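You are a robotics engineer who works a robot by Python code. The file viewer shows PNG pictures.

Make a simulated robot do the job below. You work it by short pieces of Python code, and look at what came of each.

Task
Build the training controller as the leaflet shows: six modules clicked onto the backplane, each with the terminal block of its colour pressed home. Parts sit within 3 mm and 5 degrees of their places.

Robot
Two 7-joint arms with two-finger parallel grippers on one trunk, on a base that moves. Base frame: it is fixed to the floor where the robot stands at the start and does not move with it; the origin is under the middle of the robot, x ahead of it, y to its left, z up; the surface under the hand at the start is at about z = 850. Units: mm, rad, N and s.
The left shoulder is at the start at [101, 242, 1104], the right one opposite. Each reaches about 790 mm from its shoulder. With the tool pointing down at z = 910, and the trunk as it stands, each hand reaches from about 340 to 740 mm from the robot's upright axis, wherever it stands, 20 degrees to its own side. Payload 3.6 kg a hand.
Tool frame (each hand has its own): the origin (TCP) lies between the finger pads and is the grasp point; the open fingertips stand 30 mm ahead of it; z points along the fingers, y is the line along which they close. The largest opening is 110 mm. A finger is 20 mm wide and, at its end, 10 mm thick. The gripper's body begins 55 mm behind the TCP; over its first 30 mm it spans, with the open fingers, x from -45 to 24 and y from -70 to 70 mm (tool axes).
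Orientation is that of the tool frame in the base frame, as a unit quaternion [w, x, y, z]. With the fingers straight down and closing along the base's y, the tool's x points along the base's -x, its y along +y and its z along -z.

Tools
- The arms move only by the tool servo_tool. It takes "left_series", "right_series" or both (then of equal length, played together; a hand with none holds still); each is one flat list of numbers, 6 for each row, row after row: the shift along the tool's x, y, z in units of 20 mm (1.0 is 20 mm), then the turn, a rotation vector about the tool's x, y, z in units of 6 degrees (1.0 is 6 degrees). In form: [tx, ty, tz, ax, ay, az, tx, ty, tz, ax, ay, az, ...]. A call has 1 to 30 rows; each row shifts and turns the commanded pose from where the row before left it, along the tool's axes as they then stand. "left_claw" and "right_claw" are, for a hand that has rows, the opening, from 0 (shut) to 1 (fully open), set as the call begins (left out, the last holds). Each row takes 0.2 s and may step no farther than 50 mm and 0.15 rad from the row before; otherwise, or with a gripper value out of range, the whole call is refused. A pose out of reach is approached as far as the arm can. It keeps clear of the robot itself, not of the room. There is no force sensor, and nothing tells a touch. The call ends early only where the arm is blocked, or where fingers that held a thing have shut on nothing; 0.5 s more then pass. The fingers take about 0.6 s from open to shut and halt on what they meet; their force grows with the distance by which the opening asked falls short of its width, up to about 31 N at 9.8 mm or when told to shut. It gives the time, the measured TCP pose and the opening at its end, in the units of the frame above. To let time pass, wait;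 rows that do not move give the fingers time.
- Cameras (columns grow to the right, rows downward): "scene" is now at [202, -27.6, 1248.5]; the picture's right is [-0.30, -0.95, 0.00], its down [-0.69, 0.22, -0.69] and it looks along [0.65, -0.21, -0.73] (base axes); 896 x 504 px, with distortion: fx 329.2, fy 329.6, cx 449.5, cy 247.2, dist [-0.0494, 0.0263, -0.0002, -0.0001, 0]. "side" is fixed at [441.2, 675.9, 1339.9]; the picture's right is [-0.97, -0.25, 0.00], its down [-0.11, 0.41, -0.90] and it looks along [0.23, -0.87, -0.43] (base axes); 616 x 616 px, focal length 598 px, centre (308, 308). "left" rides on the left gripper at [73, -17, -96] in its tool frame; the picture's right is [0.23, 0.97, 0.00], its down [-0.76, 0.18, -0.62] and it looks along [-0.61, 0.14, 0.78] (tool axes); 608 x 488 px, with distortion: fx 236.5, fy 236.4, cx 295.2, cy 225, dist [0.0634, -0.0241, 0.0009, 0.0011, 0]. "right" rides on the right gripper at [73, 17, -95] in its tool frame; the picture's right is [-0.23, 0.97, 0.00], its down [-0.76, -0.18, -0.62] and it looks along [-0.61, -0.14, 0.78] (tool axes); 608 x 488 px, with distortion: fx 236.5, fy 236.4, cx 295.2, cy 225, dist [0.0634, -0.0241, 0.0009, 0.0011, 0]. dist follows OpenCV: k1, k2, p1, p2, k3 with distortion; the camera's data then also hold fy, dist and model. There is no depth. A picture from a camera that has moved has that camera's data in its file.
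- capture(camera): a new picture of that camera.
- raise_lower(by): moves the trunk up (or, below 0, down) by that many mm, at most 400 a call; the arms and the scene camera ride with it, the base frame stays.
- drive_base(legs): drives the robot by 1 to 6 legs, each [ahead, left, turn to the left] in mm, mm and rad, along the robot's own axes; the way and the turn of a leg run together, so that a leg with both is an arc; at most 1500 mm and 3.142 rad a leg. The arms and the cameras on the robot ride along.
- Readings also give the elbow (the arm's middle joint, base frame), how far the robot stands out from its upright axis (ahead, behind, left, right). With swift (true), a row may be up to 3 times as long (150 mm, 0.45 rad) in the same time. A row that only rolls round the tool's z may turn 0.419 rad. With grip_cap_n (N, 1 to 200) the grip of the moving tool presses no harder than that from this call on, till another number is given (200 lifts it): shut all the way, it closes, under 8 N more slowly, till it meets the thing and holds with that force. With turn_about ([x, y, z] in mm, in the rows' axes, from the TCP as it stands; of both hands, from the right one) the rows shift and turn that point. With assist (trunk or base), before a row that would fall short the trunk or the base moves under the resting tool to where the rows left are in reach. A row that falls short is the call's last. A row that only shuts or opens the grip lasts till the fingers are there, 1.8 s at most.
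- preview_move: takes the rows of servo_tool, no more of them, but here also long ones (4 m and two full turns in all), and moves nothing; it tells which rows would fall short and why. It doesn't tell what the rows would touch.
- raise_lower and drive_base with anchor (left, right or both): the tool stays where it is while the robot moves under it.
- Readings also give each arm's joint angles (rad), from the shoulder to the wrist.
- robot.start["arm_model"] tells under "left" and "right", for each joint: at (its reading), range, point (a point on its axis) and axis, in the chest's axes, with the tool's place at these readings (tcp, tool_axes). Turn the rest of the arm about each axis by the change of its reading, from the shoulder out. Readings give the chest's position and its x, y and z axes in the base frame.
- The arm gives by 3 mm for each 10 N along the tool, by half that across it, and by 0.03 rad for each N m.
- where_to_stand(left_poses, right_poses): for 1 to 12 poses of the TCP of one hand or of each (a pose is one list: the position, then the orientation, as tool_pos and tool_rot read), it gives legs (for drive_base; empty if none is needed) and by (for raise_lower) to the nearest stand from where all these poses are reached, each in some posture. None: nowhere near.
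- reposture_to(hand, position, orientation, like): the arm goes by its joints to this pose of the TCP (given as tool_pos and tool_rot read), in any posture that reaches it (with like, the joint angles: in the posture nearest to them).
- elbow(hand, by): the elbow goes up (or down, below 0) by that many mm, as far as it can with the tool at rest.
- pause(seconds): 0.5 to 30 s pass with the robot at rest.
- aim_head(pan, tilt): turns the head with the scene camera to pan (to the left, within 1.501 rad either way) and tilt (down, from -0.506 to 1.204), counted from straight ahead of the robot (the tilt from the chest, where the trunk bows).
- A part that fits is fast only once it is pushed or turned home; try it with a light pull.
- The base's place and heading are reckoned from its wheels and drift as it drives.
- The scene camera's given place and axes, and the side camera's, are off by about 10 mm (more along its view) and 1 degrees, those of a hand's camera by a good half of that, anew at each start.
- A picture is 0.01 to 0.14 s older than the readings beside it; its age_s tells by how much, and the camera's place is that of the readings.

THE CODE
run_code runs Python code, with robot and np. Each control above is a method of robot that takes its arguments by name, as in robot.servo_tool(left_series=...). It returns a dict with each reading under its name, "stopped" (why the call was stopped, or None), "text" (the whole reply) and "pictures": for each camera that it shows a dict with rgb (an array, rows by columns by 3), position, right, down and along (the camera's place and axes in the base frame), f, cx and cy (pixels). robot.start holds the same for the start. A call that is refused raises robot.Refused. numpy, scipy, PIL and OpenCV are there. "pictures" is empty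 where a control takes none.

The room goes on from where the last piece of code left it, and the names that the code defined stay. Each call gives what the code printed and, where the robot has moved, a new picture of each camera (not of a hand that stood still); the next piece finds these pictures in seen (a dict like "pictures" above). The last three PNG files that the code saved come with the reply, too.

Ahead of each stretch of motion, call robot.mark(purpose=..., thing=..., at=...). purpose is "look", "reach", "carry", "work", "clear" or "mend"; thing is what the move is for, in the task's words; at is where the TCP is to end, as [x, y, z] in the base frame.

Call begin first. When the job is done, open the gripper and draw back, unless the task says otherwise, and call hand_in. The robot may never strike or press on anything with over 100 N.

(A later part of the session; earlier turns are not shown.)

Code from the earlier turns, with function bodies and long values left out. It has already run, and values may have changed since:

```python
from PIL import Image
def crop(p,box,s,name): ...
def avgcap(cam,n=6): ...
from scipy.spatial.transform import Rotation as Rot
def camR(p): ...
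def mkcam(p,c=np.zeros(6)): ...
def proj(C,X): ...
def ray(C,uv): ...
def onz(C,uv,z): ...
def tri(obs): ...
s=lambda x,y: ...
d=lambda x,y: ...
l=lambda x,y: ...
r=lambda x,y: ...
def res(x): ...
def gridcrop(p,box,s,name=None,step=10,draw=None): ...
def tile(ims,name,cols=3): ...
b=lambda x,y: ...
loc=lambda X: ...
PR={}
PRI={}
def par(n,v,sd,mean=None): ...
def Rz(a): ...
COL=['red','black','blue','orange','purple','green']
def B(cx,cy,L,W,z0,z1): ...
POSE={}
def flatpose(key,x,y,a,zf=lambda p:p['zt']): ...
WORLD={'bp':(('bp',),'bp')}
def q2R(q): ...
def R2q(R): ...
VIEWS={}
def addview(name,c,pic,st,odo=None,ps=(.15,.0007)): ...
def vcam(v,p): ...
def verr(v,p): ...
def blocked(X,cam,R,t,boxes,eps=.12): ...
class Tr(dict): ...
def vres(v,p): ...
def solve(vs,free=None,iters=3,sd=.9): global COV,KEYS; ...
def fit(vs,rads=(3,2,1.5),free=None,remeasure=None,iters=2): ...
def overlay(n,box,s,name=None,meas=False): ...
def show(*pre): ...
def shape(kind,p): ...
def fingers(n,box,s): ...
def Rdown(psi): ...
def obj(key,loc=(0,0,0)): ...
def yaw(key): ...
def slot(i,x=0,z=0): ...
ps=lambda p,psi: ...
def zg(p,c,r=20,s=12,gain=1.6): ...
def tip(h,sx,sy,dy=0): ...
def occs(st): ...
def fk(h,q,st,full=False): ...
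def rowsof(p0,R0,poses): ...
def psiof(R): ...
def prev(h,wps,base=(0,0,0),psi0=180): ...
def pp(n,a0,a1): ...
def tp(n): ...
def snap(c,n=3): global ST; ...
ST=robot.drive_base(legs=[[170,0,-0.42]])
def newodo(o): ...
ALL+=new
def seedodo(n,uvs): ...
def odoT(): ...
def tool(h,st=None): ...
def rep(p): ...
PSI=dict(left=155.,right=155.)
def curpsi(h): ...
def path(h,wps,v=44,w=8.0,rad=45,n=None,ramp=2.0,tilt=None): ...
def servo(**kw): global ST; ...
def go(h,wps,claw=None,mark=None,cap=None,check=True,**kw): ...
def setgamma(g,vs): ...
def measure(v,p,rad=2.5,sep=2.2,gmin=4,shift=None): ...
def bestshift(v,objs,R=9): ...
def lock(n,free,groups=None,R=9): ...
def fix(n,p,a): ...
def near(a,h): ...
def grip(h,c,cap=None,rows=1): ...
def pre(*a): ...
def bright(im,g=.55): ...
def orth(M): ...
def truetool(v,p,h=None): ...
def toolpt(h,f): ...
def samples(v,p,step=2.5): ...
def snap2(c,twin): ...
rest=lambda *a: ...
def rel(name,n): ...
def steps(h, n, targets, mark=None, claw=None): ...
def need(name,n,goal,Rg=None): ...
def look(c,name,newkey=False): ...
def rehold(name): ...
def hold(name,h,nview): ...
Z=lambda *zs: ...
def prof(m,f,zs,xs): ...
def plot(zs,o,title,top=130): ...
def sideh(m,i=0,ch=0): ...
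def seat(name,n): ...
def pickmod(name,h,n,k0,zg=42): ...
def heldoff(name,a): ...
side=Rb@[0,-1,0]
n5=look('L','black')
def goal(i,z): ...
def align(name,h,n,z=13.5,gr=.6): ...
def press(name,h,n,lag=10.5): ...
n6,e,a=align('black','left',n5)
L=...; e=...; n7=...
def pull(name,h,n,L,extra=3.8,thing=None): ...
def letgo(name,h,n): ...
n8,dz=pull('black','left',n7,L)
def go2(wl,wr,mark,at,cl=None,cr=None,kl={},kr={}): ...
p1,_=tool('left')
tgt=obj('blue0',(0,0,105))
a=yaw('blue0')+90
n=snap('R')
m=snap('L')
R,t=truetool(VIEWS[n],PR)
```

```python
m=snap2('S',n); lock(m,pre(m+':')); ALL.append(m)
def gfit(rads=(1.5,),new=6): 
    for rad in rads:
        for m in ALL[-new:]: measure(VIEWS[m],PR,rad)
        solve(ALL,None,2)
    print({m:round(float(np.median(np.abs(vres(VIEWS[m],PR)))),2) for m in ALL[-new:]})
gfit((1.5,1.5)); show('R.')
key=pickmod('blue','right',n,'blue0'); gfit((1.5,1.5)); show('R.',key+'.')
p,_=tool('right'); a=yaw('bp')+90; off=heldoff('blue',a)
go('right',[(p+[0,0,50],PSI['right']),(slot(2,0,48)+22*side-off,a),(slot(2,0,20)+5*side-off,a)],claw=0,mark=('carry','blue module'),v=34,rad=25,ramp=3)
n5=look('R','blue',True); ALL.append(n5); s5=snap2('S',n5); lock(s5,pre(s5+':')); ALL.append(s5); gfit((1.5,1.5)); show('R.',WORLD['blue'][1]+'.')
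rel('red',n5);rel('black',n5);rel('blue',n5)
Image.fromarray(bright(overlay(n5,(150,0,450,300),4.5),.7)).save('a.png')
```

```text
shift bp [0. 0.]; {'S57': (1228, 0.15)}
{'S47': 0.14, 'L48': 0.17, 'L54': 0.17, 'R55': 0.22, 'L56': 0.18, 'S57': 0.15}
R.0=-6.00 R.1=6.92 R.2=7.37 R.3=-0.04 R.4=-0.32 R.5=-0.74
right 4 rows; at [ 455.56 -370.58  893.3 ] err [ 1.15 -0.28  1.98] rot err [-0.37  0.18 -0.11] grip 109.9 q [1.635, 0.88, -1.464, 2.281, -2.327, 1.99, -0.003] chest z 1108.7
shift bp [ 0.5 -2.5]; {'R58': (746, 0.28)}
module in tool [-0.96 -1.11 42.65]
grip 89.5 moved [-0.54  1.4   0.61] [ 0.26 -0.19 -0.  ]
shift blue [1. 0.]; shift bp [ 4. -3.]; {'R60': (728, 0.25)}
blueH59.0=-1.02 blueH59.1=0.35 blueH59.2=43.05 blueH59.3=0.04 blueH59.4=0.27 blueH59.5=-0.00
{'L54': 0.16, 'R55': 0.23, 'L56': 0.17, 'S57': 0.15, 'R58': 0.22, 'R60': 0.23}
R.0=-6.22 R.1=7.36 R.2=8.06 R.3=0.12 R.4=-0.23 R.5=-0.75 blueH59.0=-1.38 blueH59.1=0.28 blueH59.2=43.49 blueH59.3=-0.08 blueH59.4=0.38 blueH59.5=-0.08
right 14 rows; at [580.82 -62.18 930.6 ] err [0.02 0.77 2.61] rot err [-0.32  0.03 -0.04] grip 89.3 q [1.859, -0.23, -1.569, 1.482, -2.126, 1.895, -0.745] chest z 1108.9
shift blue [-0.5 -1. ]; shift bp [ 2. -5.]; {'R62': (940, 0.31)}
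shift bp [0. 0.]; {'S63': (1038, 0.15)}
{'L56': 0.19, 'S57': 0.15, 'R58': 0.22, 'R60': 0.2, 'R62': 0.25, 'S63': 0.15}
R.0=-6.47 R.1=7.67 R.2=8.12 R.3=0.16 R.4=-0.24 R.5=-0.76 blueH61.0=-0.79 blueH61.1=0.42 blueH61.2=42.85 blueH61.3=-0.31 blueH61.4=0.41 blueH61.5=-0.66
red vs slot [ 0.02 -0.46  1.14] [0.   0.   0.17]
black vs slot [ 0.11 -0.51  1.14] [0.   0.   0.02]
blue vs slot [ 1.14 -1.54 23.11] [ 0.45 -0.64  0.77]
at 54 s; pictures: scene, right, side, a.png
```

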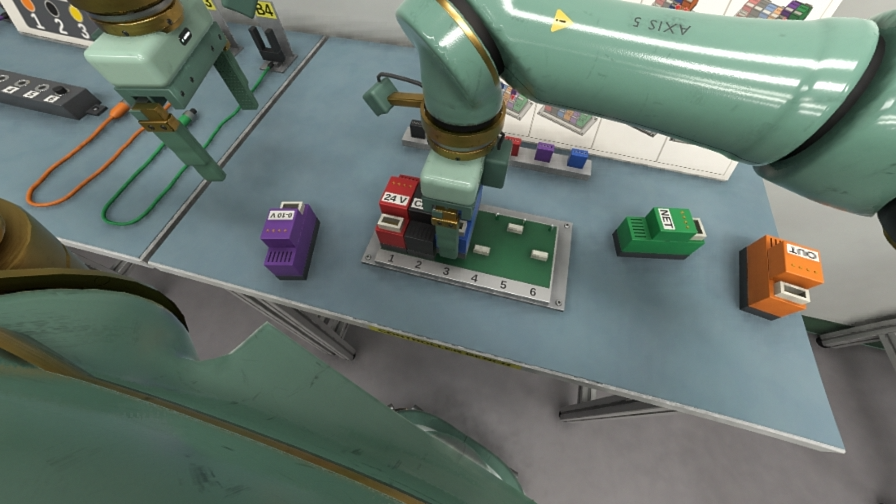

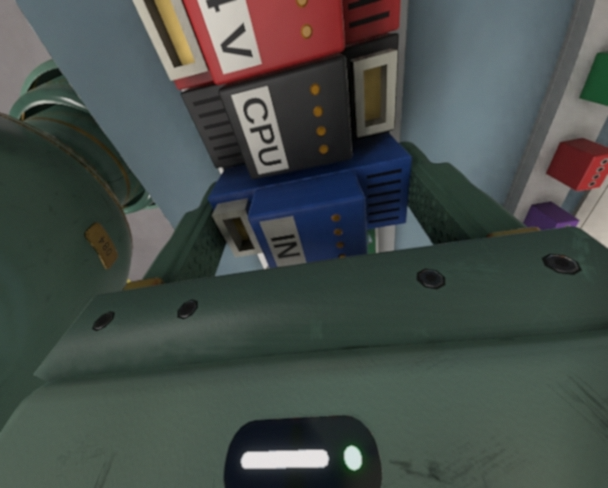

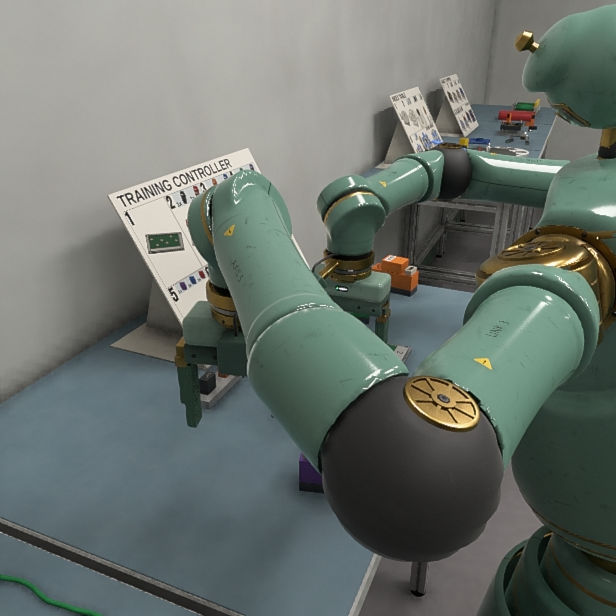

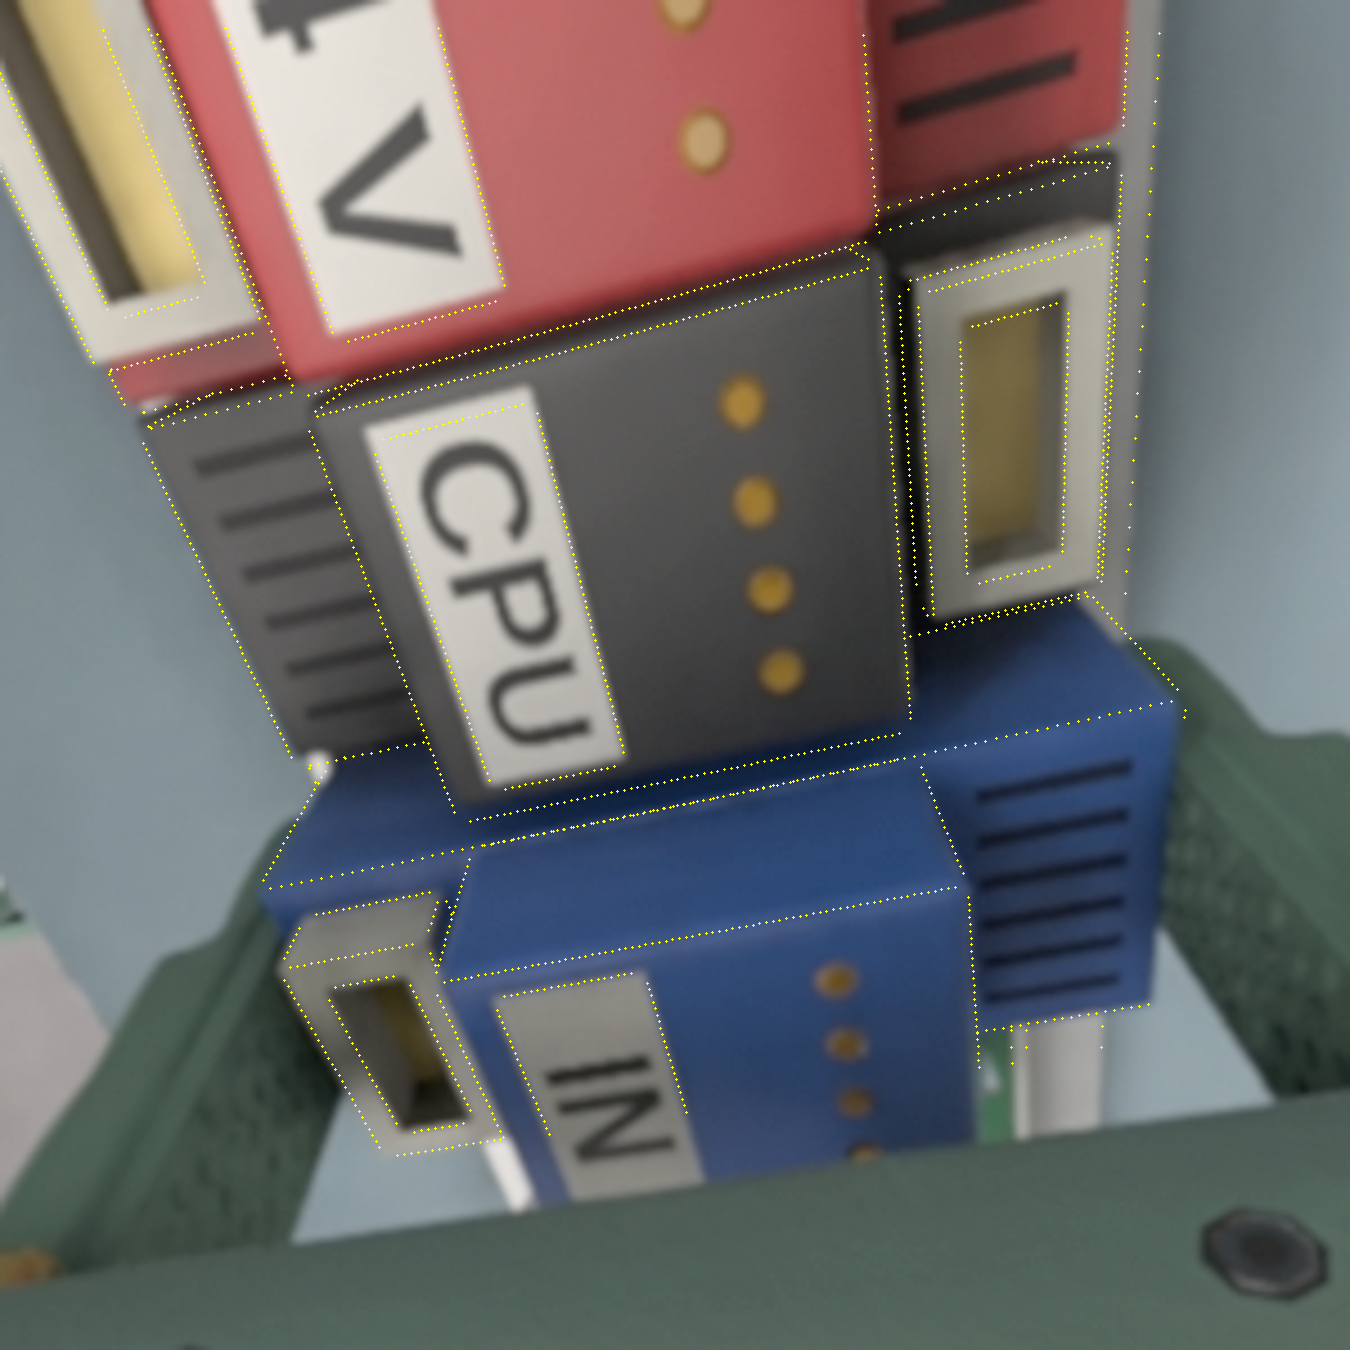

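```python
def solve(vs,free=None,iters=3,sd=.9,cs=.4):
    global COV,KEYS
    for it in range(iters):
        blocks=[]; keys=set()
        for n in vs:
            v=VIEWS[n]; tp=Tr(PR); r=vres(v,tp); ks=[k for k in tp.used if free is None or free(k)]; J=np.zeros((len(r),len(ks))); p=dict(PR)
            for j,k in enumerate(ks):
                p[k]+=1e-5; J[:,j]=(vres(v,p)-r)/1e-5; p[k]=PR[k]
            m=len(v['S']['w']); w=np.ones(len(r)); w[:m]=v['S']['w']/sd/np.sqrt(1+(r[:m]/cs)**2)*v.get('wt',1)
            blocks.append((ks,J*w[:,None],r*w)); keys|=set(ks)
        KEYS=sorted(keys); ix={k:i for i,k in enumerate(KEYS)}
        A=np.diag([1/PRI[k][1]**2 for k in KEYS]); g=np.array([(PR[k]-PRI[k][0])/PRI[k][1]**2 for k in KEYS])
        for ks,J,r in blocks:
            I=[ix[k] for k in ks]
            if I: A[np.ix_(I,I)]+=J.T@J; g[I]+=J.T@r
        dx=-np.linalg.solve(A,g)
        for k,d_ in zip(KEYS,dx): PR[k]+=d_
    COV=dict(zip(KEYS,np.sqrt(np.diag(np.linalg.inv(A)))))
def lock(n,free,groups=None,R=9):
    v=VIEWS[n]; groups=groups or [list(v['objs'])]
    for it,rr in enumerate((R,4)):
        shift={}
        for g in groups:
            s_=bestshift(v,g,rr); shift.update({o:s_ for o in g})
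        measure(v,PR,2.5,shift=shift)
        for cs in(8,2,.8): solve([n],free,2,cs=cs,sd=.5)
    for rad in(2,1.5): measure(v,PR,rad); solve([n],free,3,sd=.5)
    print(n,len(v['S']['w']),'med',round(float(np.median(np.abs(vres(v,PR)))),2),'left over',[bestshift(v,g,6).tolist() for g in groups])
key=WORLD['blue'][1]
lock(n5,pre(n5+':',key+'.'),[['blue'],rest('blue')])
gfit((2,1.5,1.5)); show('R.',key+'.',n5+':','blueH59.')
rel('red',n5);rel('black',n5);rel('blue',n5)
Image.fromarray(bright(overlay(n5,(150,0,450,300),4.5),.7)).save('a.png')
```

```text
R62 983 med 0.25 left over [[0.0, -0.5], [0.0, 0.0]]
{'L56': 0.18, 'S57': 0.15, 'R58': 0.22, 'R60': 0.2, 'R62': 0.24, 'S63': 0.15}
R.0=-6.39 R.1=7.82 R.2=8.38 R.3=0.18 R.4=-0.26 R.5=-0.75 blueH59.0=-1.73 blueH59.1=-0.01 blueH59.2=43.53 blueH59.3=-0.10 blueH59.4=0.44 blueH59.5=-0.09 blueH61.0=-0.99 blueH61.1=0.43 blueH61.2=42.97 blueH61.3=-0.33 blueH61.4=0.45 blueH61.5=-0.65 R62:0=-0.67 R62:1=-0.58 R62:2=0.27 R62:3=-0.08 R62:4=0.13 R62:5=-0.03
red vs slot [ 0.03 -0.46  1.16] [0.  0.  0.2]
black vs slot [ 0.12 -0.44  1.16] [0.   0.   0.14]
blue vs slot [ 1.16 -2.28 23.21] [ 0.43 -0.65  0.76]
at 54 s; pictures: a.png
```

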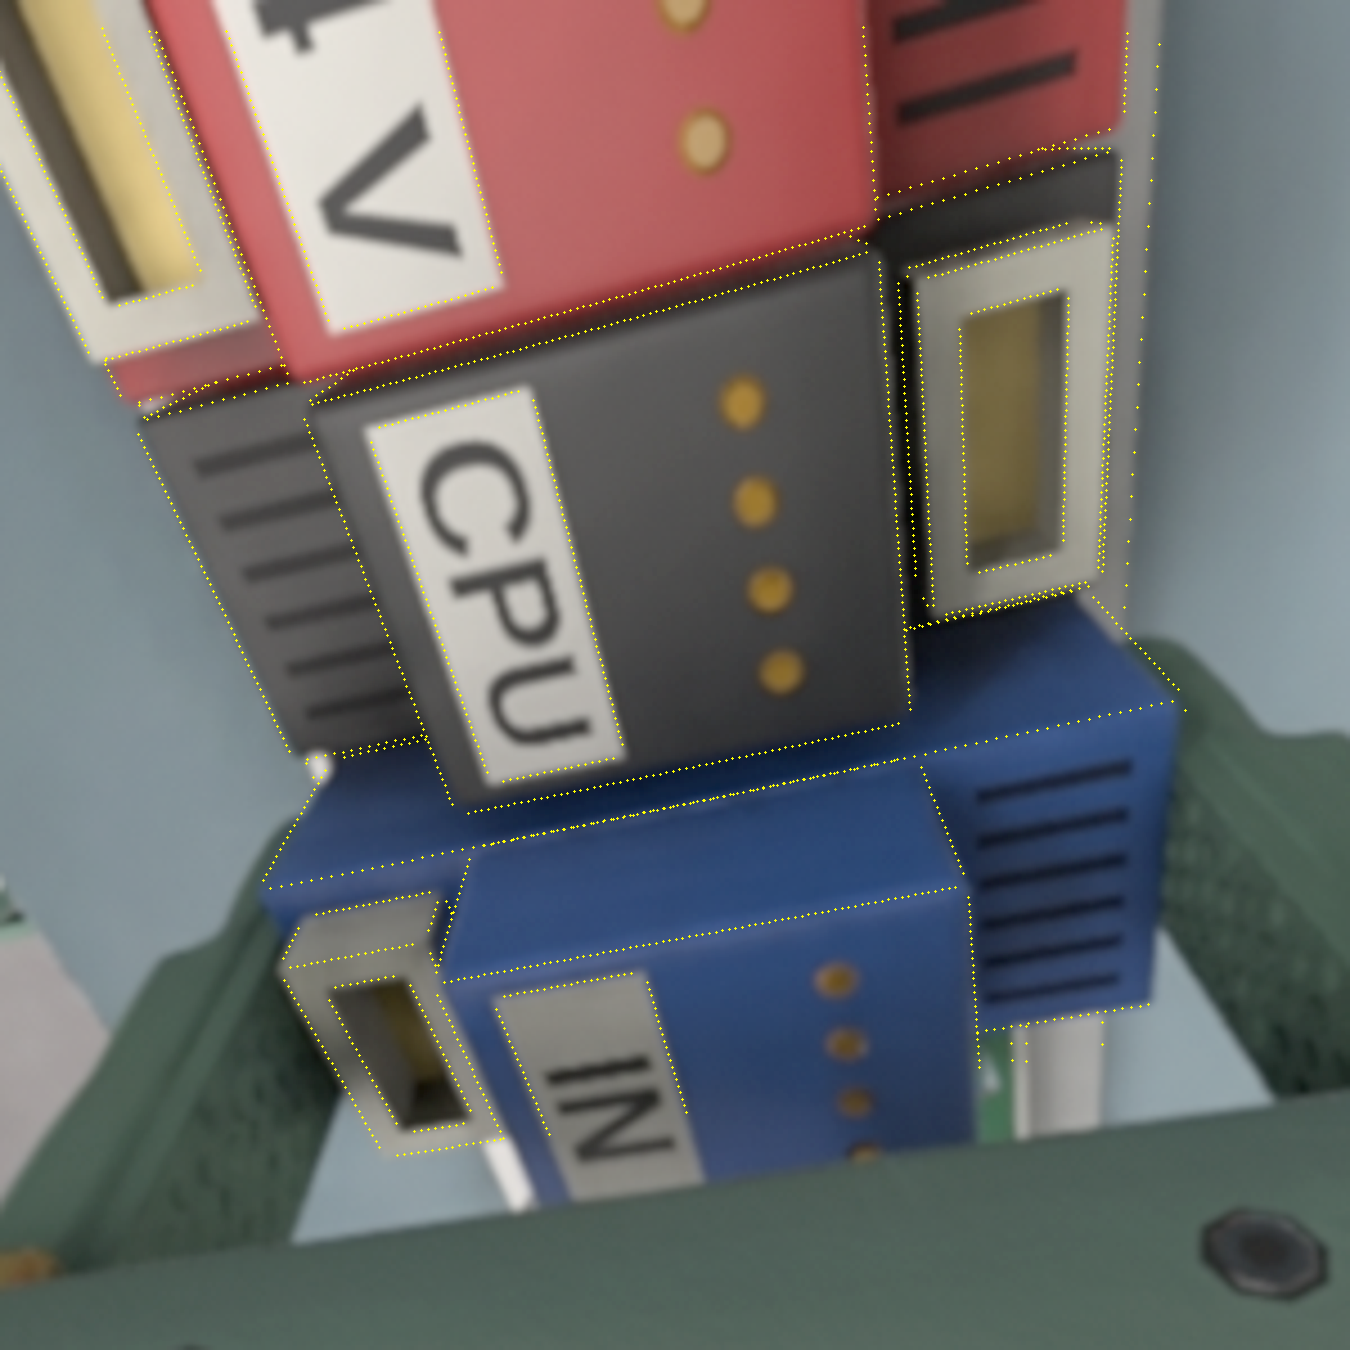

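```python
def setkey(k,k0):
    for i in range(6): PR[f'{k}.{i}']=PR[f'{k0}.{i}']; PRI[f'{k}.{i}']=(PR[f'{k0}.{i}'],[1,.15,1,.002,.01,.002][i])
im0=bright(overlay('R60',(195,115,425,270),4.5),.7); im1=bright(overlay(n5,(195,115,425,270),4.5),.7)
setkey(key,'blueH59'); im2=bright(overlay(n5,(195,115,425,270),4.5),.7)
fit([n5,s5],(2,1.5,1.5),pre(n5+':',key+'.')); show(key+'.'); rel('blue',n5)
tile([im0,im1,im2,bright(overlay(n5,(195,115,425,270),4.5,meas=True),.7)],'a.png',2)
```

```text
{'R62': (990, 0.26), 'S63': (1039, 0.15)}
blueH61.0=-1.49 blueH61.1=-0.04 blueH61.2=43.51 blueH61.3=-0.05 blueH61.4=0.40 blueH61.5=-0.17
blue vs slot [ 0.69 -2.78 22.68] [ 0.38 -0.36  0.28]
at 54 s; pictures: none, as the robot has not moved
```

View /workdir/runs/start0/a.png

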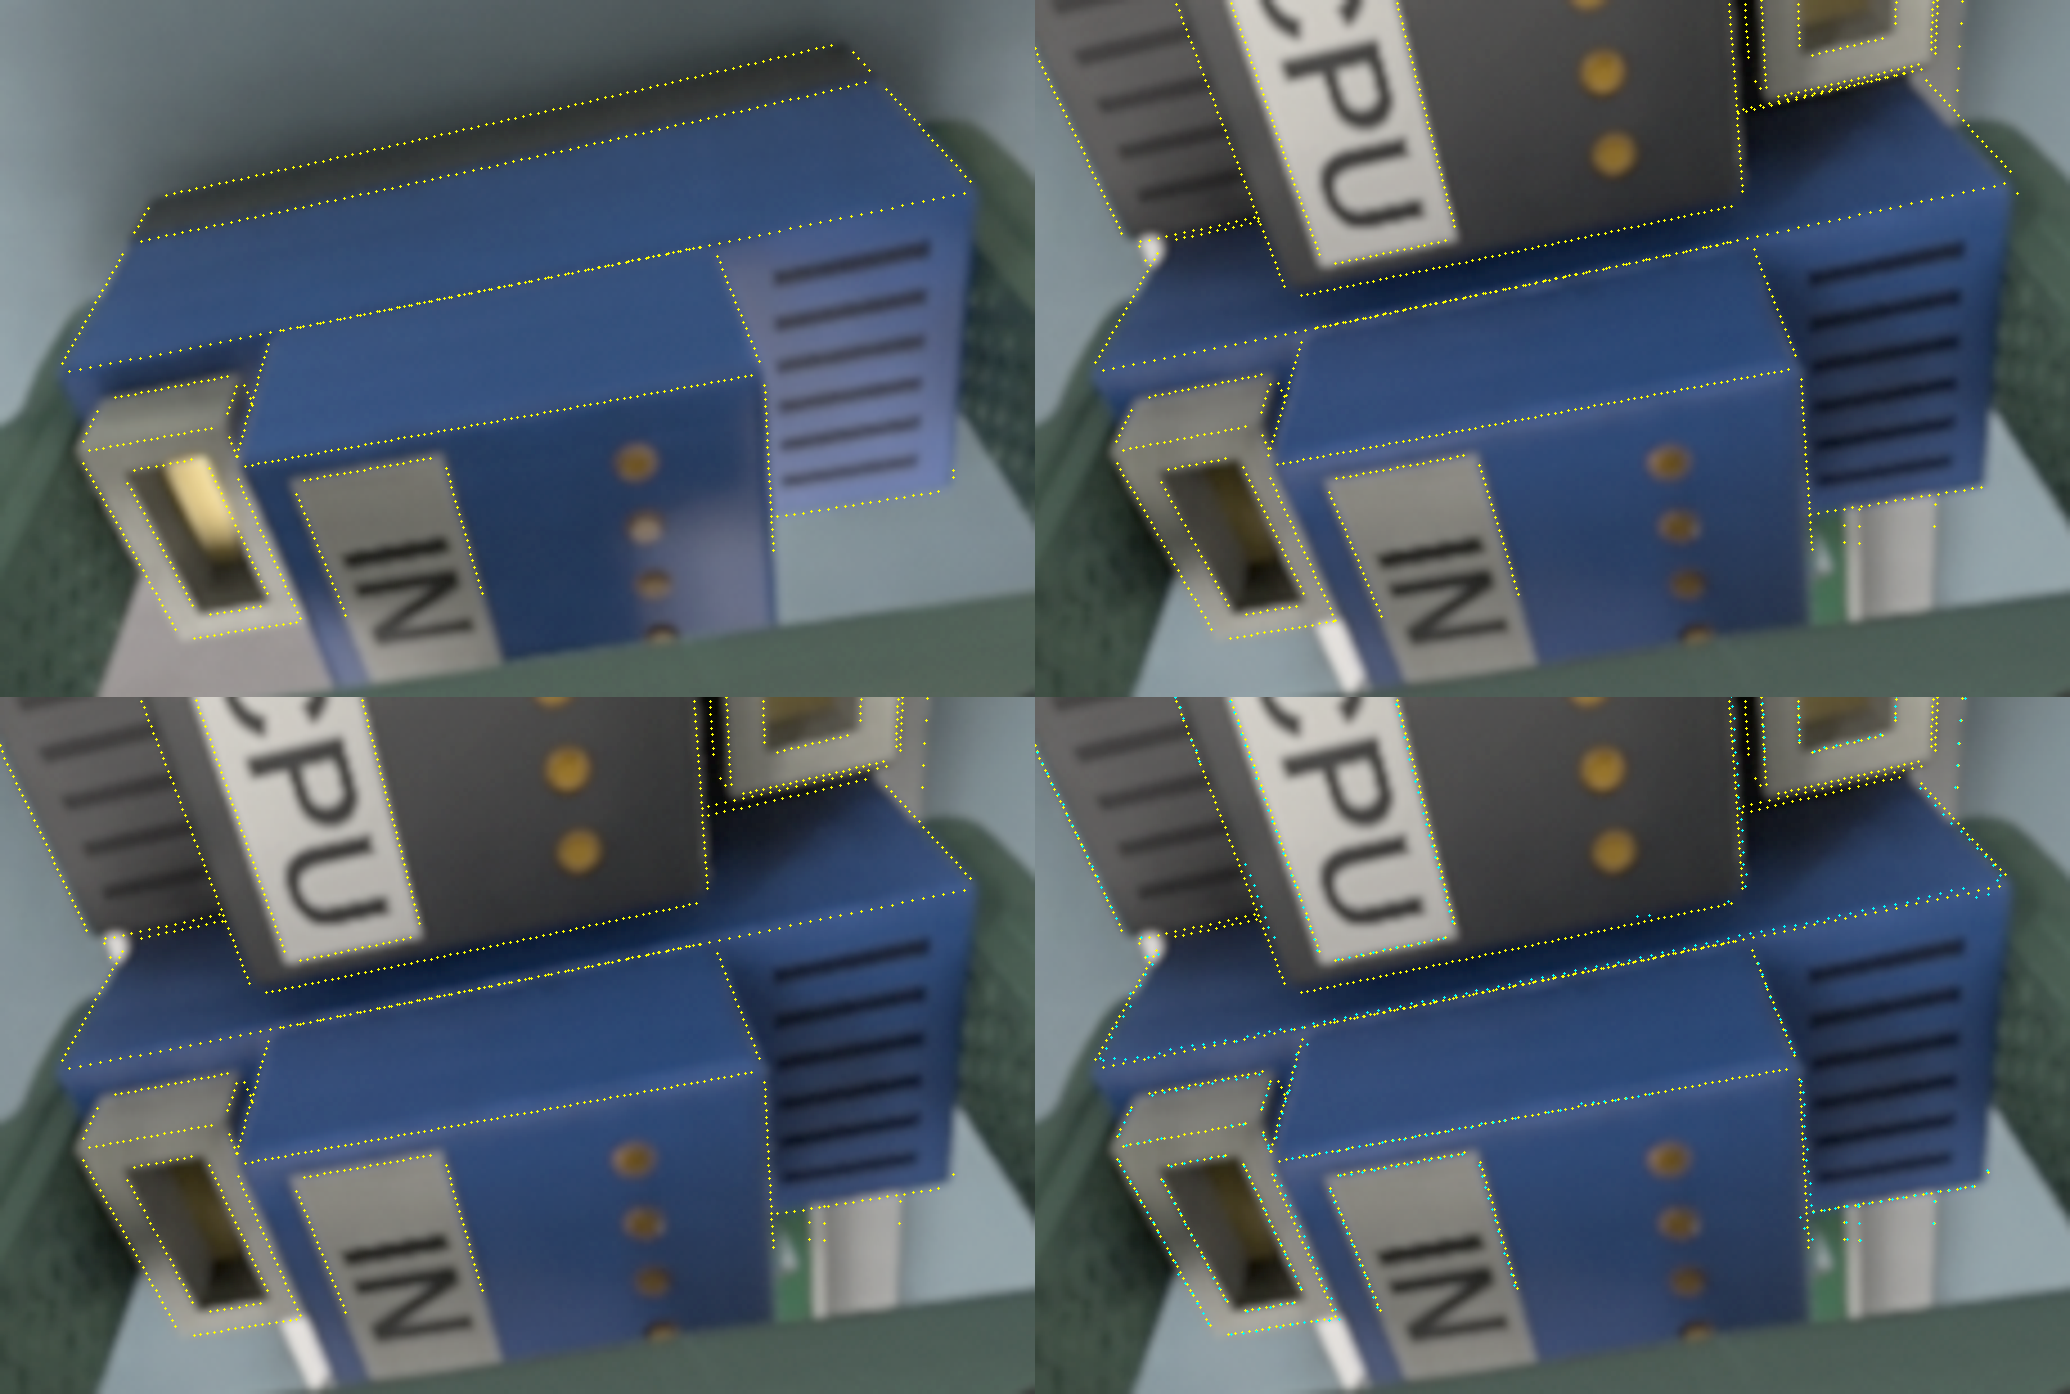

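```python
_rehold=rehold
def rehold(name):
    k0=WORLD[name][1]; k=_rehold(name); setkey(k,k0); PRI[k+'.2']=(PR[k+'.2'],2); return k
def goal(i,z): return slot(i,0,z)+POSE['bp'](PR,None)[0]@[.08,-.2-.1*(2.5-i),0]
def align(name,h,n,z=14,gr=.6):
    i=COL.index(name); v=VIEWS[n]; R,t=POSE[WORLD[name][1]](PR,v); Rb=POSE['bp'](PR,None)[0]
    Rg=Rot.from_rotvec(Rot.from_matrix(Rb@R.T).as_rotvec()*gr).as_matrix()@R
    d_,r_=need(name,n,goal(i,z),Rg)
    steps(h,n,[(d_*[.75,.75,.4],r_*.75),(d_*[1,1,.8],r_),(d_,r_)],mark=('carry',name+' module'))
    m=look(h[0].upper(),name); e,a=rel(name,m); e[:2]-=(Rb.T@(goal(i,0)-slot(i)))[:2]; print('gauge',ST['chest axes'][2]); return m,e,a
n6,e,a=align('blue','right',n5)
if np.abs(e[:2]).max()<.85:
    n7,e,L=press('blue','right',n6)
    if e[2]<2: n8,dz=pull('blue','right',n7,L,3.4)
```

```text
asked [-0.03  2.74 -8.68] got [-1.4   5.07 -9.3 ] z 921.3 turn [-0.62  0.53 -0.  ] grip 89.3 t 55.0
R64 960 med 0.25 left over [[0.0, -0.5], [0.0, 0.0]]
blue vs slot [-1.42  0.11 13.08] [-0.31  0.09  0.37]
gauge [0.2051, -0.0974, 0.9739]
at 55 s; pictures: scene, right, side
```

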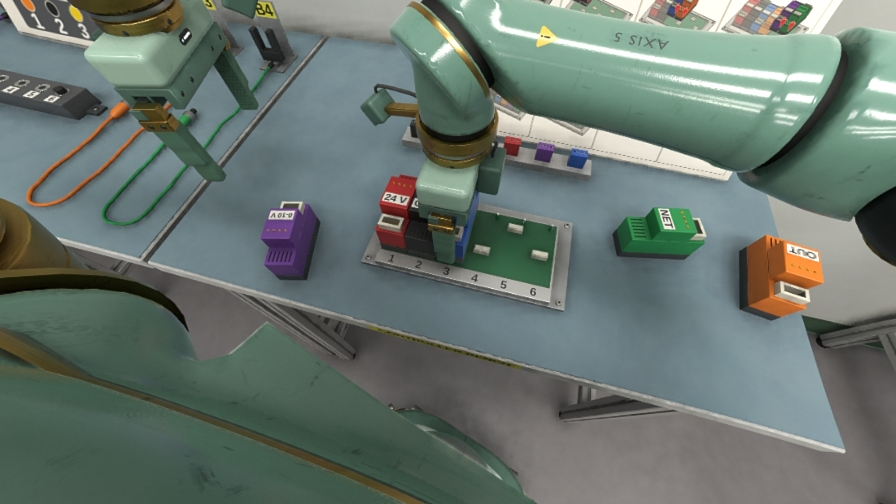

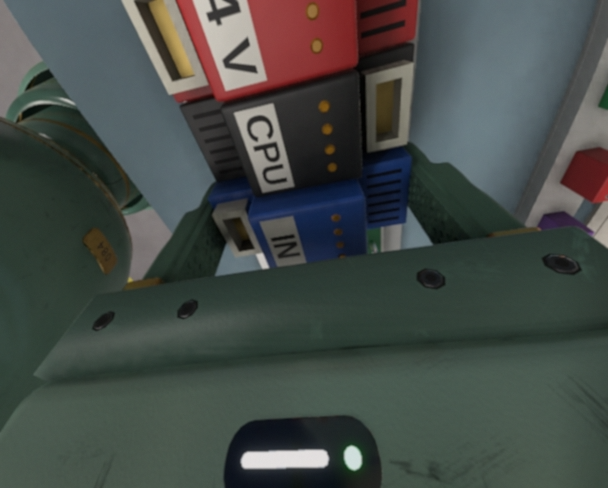

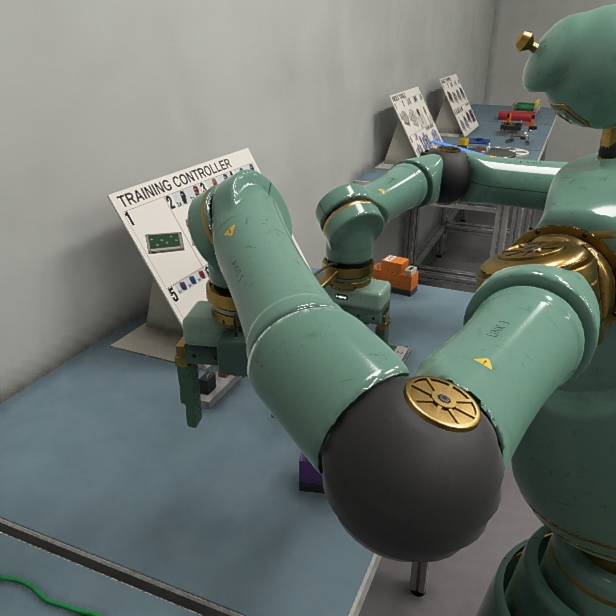

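```python
def trim(name,h,n,g,dz=-1,gain=.8,gr=.4,thing=None):
    R,t=POSE[WORLD[name][1]](PR,VIEWS[n]); Rb=POSE['bp'](PR,None)[0]
    Rg=Rot.from_rotvec(Rot.from_matrix(Rb@R.T).as_rotvec()*gr).as_matrix()@R
    d_,r_=need(name,n,t+(g-t)*[gain,gain,0]+[0,0,dz],Rg)
    steps(h,n,[(d_,r_)],mark=('carry',thing or name+' module'))
    m=look(h[0].upper(),name); R,t=POSE[WORLD[name][1]](PR,VIEWS[m]); e=Rb.T@(t-g); print('off',e,np.degrees(Rot.from_matrix(Rb.T@R).as_rotvec()),'gauge',ST['chest axes'][2]); return m,e
n6,e=trim('blue','right',n6,goal(2,0))
if np.abs(e[:2]).max()<.85:
    n7,e,L=press('blue','right',n6)
    if e[2]<2: n8,dz=pull('blue','right',n7,L,3.4)
```

```text
asked [ 1.11 -0.56 -1.  ] got [ 2.06 -2.86 -2.2 ] z 919.1 turn [ 0.64 -0.21 -0.41] grip 89.3 t 55.8
R65 989 med 0.27 left over [[0.0, -0.5], [0.0, 0.0]]
off [-0.04  0.01 11.95] [0.28 0.01 0.  ] gauge [0.2054, -0.0975, 0.9738]
asked [  0.04   0.12 -21.15] got [  0.36   2.01 -10.3 ] z 908.8 turn [-0.01 -0.16  0.16] grip 89.3 t 57.5
R67 907 med 0.24 left over [[0.0, -0.5], [0.0, 0.5]]
blue vs slot [0.3  0.34 1.3 ] [ 0.41 -0.03  0.14]
blueH66.0=-1.32 blueH66.1=0.04 blueH66.2=43.35 blueH66.3=-0.04 blueH66.4=0.55 blueH66.5=-0.29
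lag 10.513573723590753 gauge [0.204, -0.0972, 0.9741]
asked [ 0.    0.   13.91] got [0. 0. 0.] z 908.8 turn [-0.08  0.09 -0.  ] grip 89.3 t 58.4
R69 909 med 0.24 left over [[0.0, -0.5], [0.0, 0.5]]
part moved [ 0.01 -0.   -0.02] gauge [0.2064, -0.0975, 0.9736]
at 58 s; pictures: scene, right, side
```

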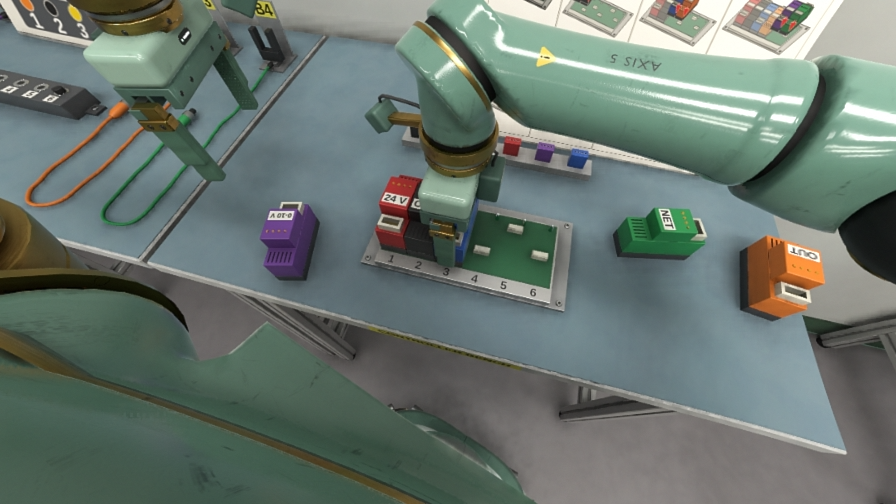

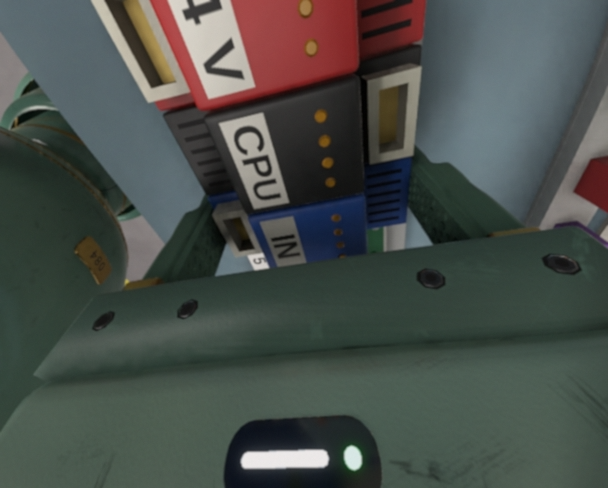

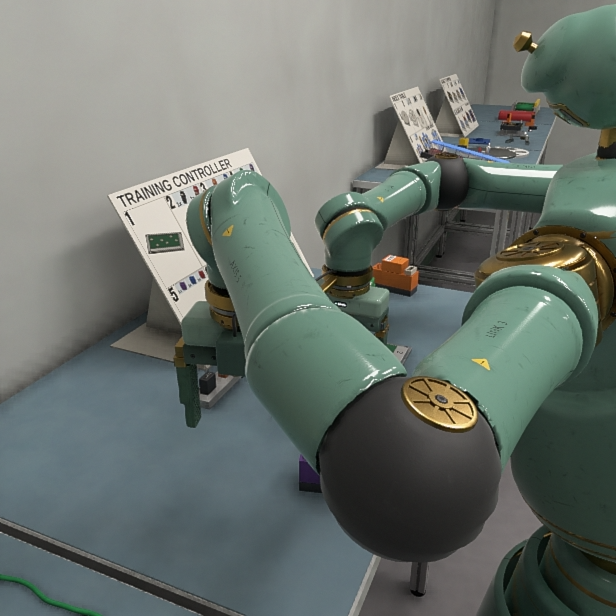

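```python
ALL.append(n6)
up=letgo('blue','right',n8)
if up>1.2:
    p1,_=tool('right'); a=yaw('orange0')-90
    go('right',[(p1+[0,0,80],PSI['right']),(obj('orange0',(0,0,138)),a),(obj('orange0',(0,0,105)),a)],mark=('reach','orange module'),rad=24)
    n=snap('R'); lock(n,pre(n+':')); ALL.append(n); m=snap2('S',n); lock(m,pre(m+':')); ALL.append(m); gfit()
    R,t=truetool(VIEWS[n],PR); print('module in tool',R.T@(obj('orange0')-t)); rel('blue',n)
```

```text
grip 109.6 moved [-0.27 -3.91 -2.21] [-0.1  -0.24 -0.  ]
R71 929 med 0.23 left over [[0.0, 0.0]]
blue vs slot [ 0.13 -0.15  1.16] [0.   0.   0.18]
spring [-2.5  -0.29  2.42] [0.2049, -0.0976, 0.9739] 59.3
right 13 rows; at [ 559.49 -449.97  957.  ] err [ 1.36 -3.22  2.63] rot err [ 0.39 -0.14  0.18] grip 109.6 q [1.962, 0.763, -1.651, 1.742, -2.072, 1.93, -1.347] chest z 1107.3
R72 354 med 0.25 left over [[0.0, -0.5]]
S73 1257 med 0.15 left over [[0.0, 0.0]]
{'R62': 0.2, 'S63': 0.14, 'R65': 0.23, 'R71': 0.22, 'R72': 0.27, 'S73': 0.16}
module in tool [  0.6   -2.63 107.18]
blue vs slot [ 0.1  -0.11  1.09] [0.   0.   0.11]
at 63 s; pictures: scene, right, side
```

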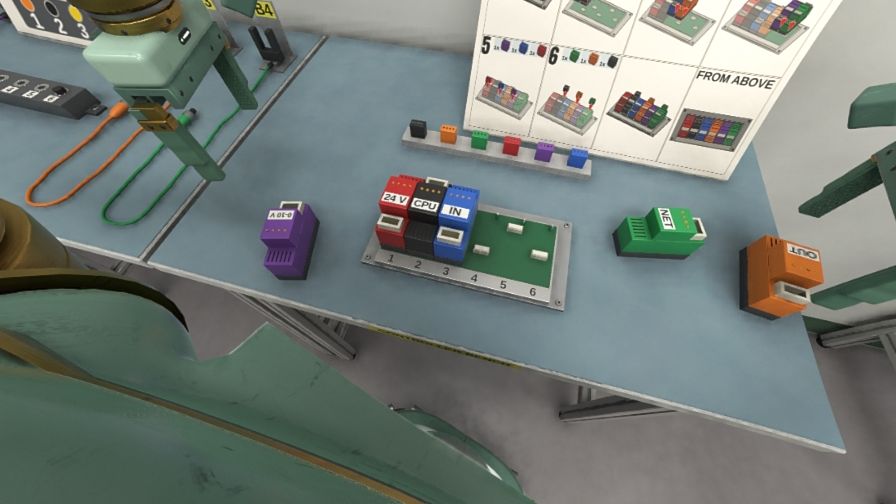

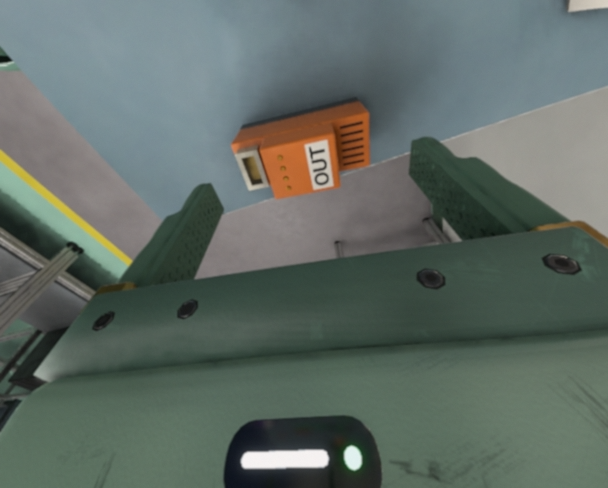

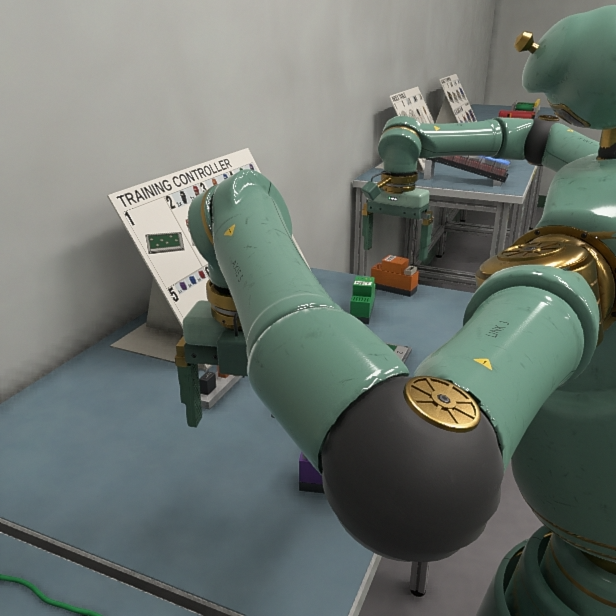

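```python
_hold2=hold
def hold(name,h,nview):
    k=_hold2(name,h,nview)
    if WORLD[name][0][0]=='mod': PRI[k+'.1']=(0,.25); PRI[k+'.3']=(0,.003); PRI[k+'.5']=(0,.003)
    return k
key=pickmod('orange','right',n,'orange0'); gfit((1.5,1.5)); show(key+'.')
p,_=tool('right'); a=yaw('bp')-90; off=heldoff('orange',a)
go('right',[(p+[0,0,92],PSI['right']-12),(slot(3,0,78)+75*side-off,a+8),(slot(3,0,42)+16*side-off,a),(slot(3,0,20)+5*side-off,a)],claw=0,mark=('carry','orange module'),v=38,w=8.5,rad=25,ramp=2.5)
n5=look('R','orange',True); ALL.append(n5); s5=snap2('S',n5); lock(s5,pre(s5+':')); ALL.append(s5); gfit((1.5,1.5)); show('R.',WORLD['orange'][1]+'.')
rel('blue',n5);rel('orange',n5)
Image.fromarray(bright(overlay(n5,(150,0,450,300),4.5),.7)).save('a.png')
```

```text
right 5 rows; at [ 556.84 -445.72  891.  ] err [ 0.52  2.83 -0.85] rot err [-0.04  0.25 -0.09] grip 109.6 q [1.819, 0.777, -1.667, 1.784, -2.131, 1.789, -1.25] chest z 1107.3
R74 444 med 0.27 left over [[0.0, 0.0]]
module in tool [-2.64  1.93 41.22]
grip 89.3 moved [-1.2  -0.45  0.79] [-0.    0.    0.09]
R76 424 med 0.2 left over [[0.0, 0.0], [0.0, 0.0]]
orangeH75.0=-2.55 orangeH75.1=-0.21 orangeH75.2=40.74 orangeH75.3=0.47 orangeH75.4=0.54 orangeH75.5=0.02
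{'R65': 0.21, 'R71': 0.2, 'R72': 0.24, 'S73': 0.15, 'R74': 0.26, 'R76': 0.22}
orangeH75.0=-2.45 orangeH75.1=0.01 orangeH75.2=40.60 orangeH75.3=0.27 orangeH75.4=0.47 orangeH75.5=-0.04
right 25 rows; at [577.09 -99.12 924.3 ] err [ 1.58  3.71 -0.44] rot err [ 0.31 -0.19 -0.2 ] grip 89.3 q [1.672, -0.119, -1.419, 1.602, -2.452, 2.161, 2.238] chest z 1107.5
R78 851 med 0.28 left over [[0.0, 0.0], [0.0, 0.0]]
S79 766 med 0.16 left over [[0.0, 0.0]]
{'R72': 0.23, 'S73': 0.16, 'R74': 0.26, 'R76': 0.21, 'R78': 0.25, 'S79': 0.16}
R.0=-6.32 R.1=7.75 R.2=7.94 R.3=0.13 R.4=-0.25 R.5=-0.75 orangeH77.0=-2.27 orangeH77.1=0.02 orangeH77.2=40.48 orangeH77.3=0.28 orangeH77.4=0.67 orangeH77.5=0.01
blue vs slot [-0.   -0.12  1.03] [0.   0.   0.04]
orange vs slot [ 1.3  -2.76 18.96] [-0.52 -0.52  0.13]
at 70 s; pictures: scene, right, side, a.png
```

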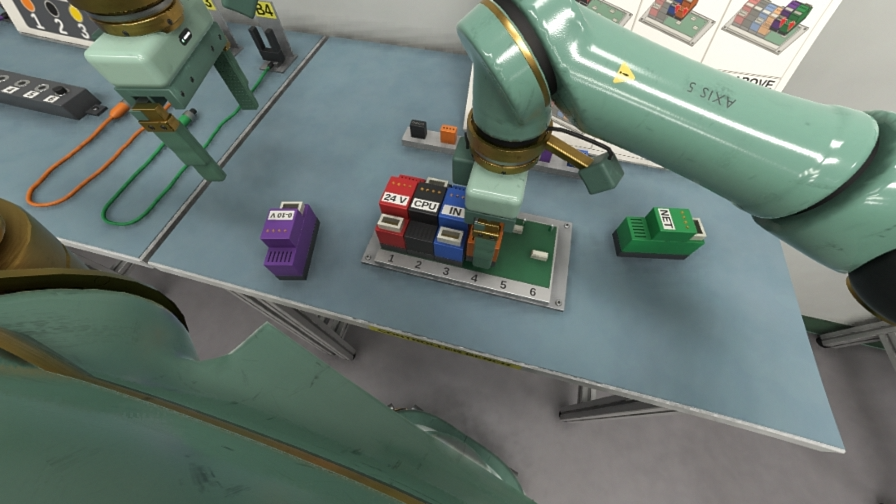

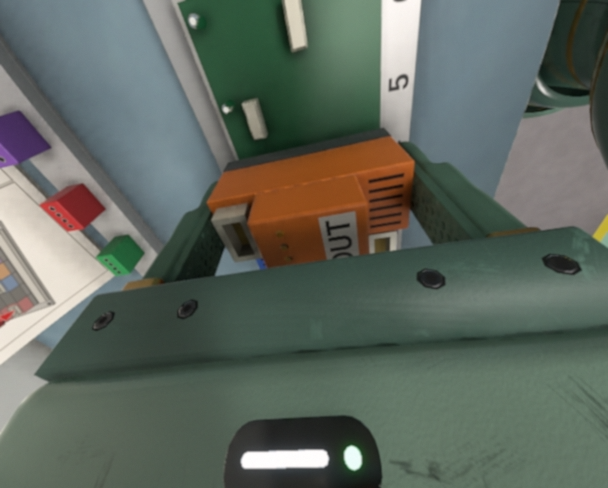

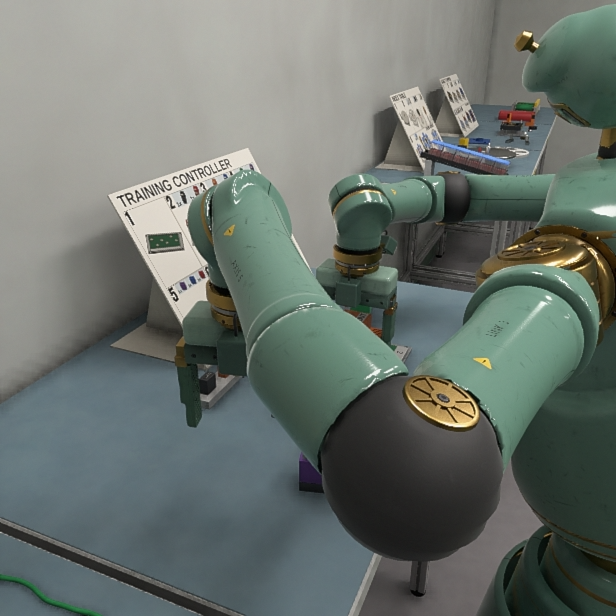

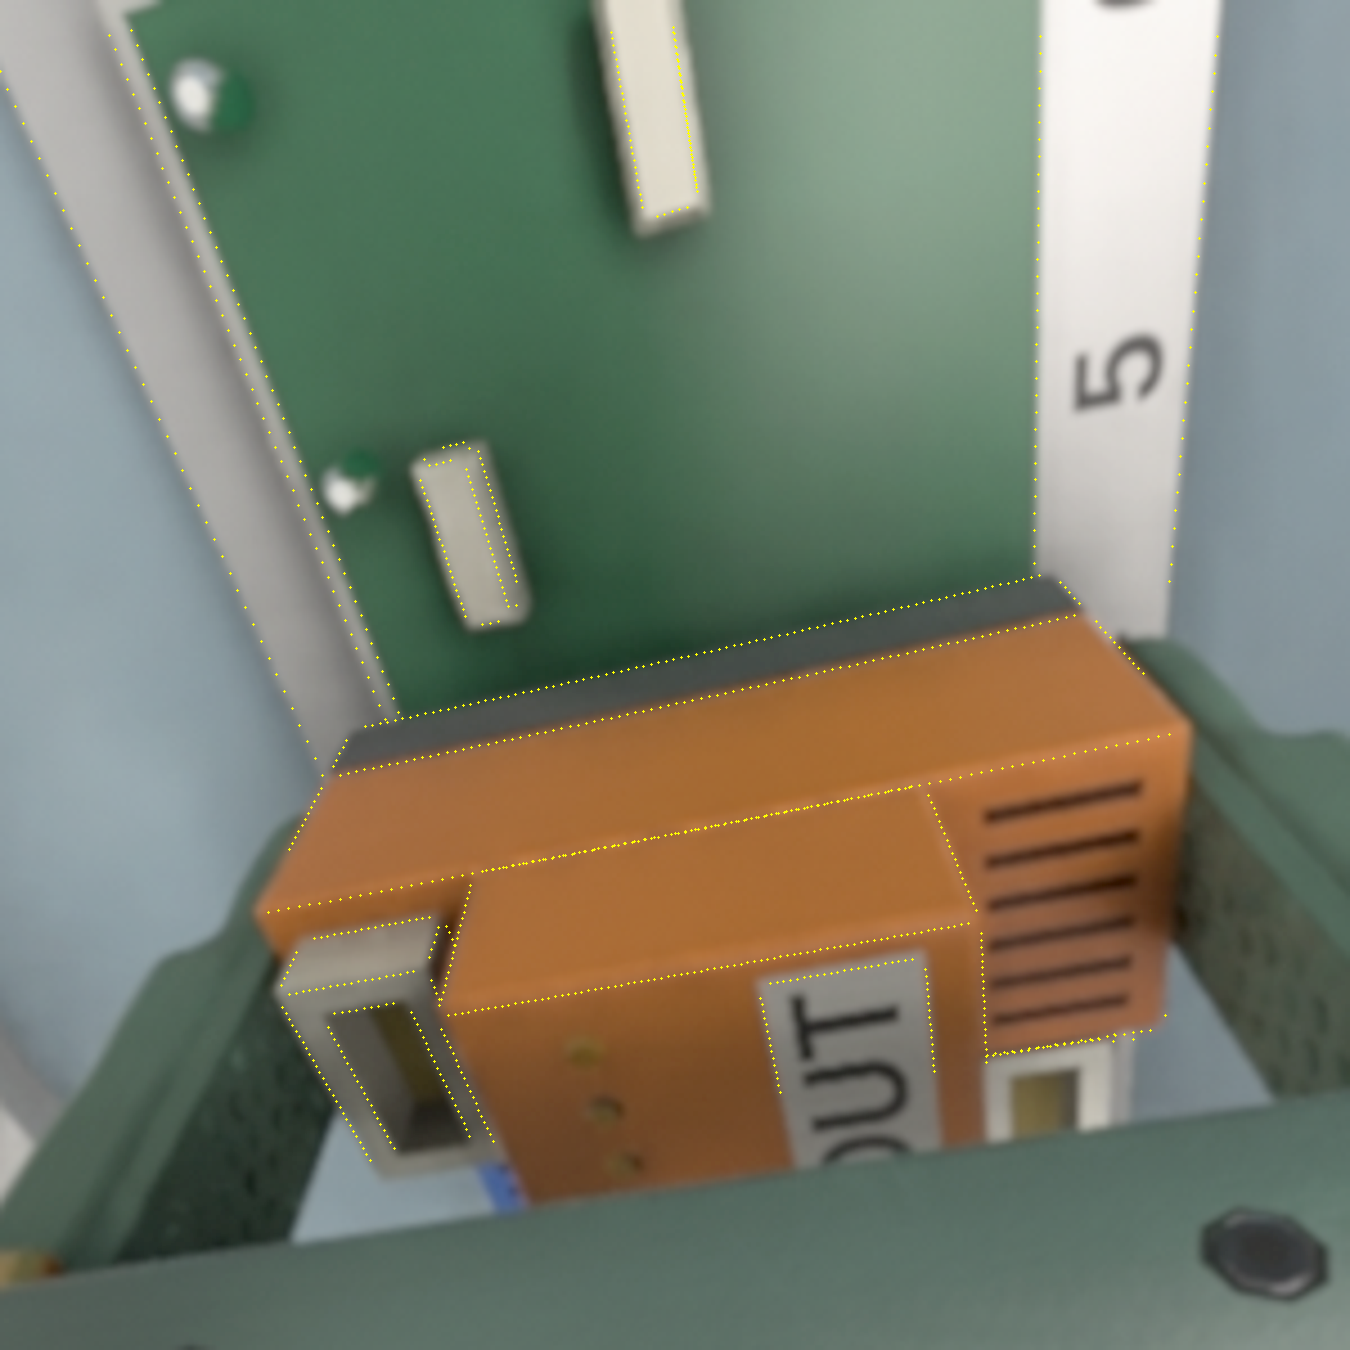

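```python
def seatmod(name,h,n5,lag=11,extra=4.2):
    global n6,n7,n8,L,dz
    i=COL.index(name); n6,e,a=align(name,h,n5)
    if np.abs(e[:2]).max()>=.8: n6,e=trim(name,h,n6,goal(i,0),dz=min(0,max(-1,12.8-e[2])))
    ALL.append(n6); dz=None
    if np.abs(e[:2]).max()<.85:
        n7,e,L=press(name,h,n6,lag)
        if e[2]<2: n8,dz=pull(name,h,n7,L,extra)
seatmod('orange','right',n5)
```

```text
asked [-0.64  2.52 -4.98] got [-2.28 -1.34 -4.2 ] z 920.1 turn [-0.15  0.17 -0.  ] grip 89.3 t 71.2
R80 859 med 0.25 left over [[0.0, 0.0], [0.0, 0.0]]
orange vs slot [-0.26 -2.4  14.13] [-0.61 -0.52  0.16]
gauge [0.2053, -0.0976, 0.9738]
asked [ 0.65  1.54 -1.01] got [ 0.64  3.31 -2.2 ] z 917.9 turn [0.35 0.46 0.  ] grip 89.3 t 71.8
R81 843 med 0.23 left over [[0.0, 0.0], [0.0, 0.0]]
off [-0.39  0.52 12.77] [-0.29  0.14  0.17] gauge [0.2053, -0.0975, 0.9738]
asked [  0.11  -0.46 -22.48] got [  0.51  -0.79 -11.1 ] z 906.8 turn [ 0.23 -0.26 -0.41] grip 89.4 t 73.5
R83 788 med 0.24 left over [[0.0, 0.0], [0.0, 0.0]]
orange vs slot [ 0.12 -0.12  1.03] [-0.6  -0.09 -0.13]
orangeH82.0=-1.92 orangeH82.1=-0.08 orangeH82.2=40.30 orangeH82.3=0.22 orangeH82.4=1.42 orangeH82.5=0.01
lag 10.48011371809639 gauge [0.2036, -0.0973, 0.9742]
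asked [ 0.    0.   14.68] got [0. 0. 0.] z 906.8 turn [0. 0. 0.] grip 89.3 t 74.4
R85 786 med 0.22 left over [[0.0, 0.0], [0.0, 0.0]]
part moved [-0.04 -0.03 -0.01] gauge [0.2062, -0.0974, 0.9736]
at 74 s; pictures: scene, right, side
```

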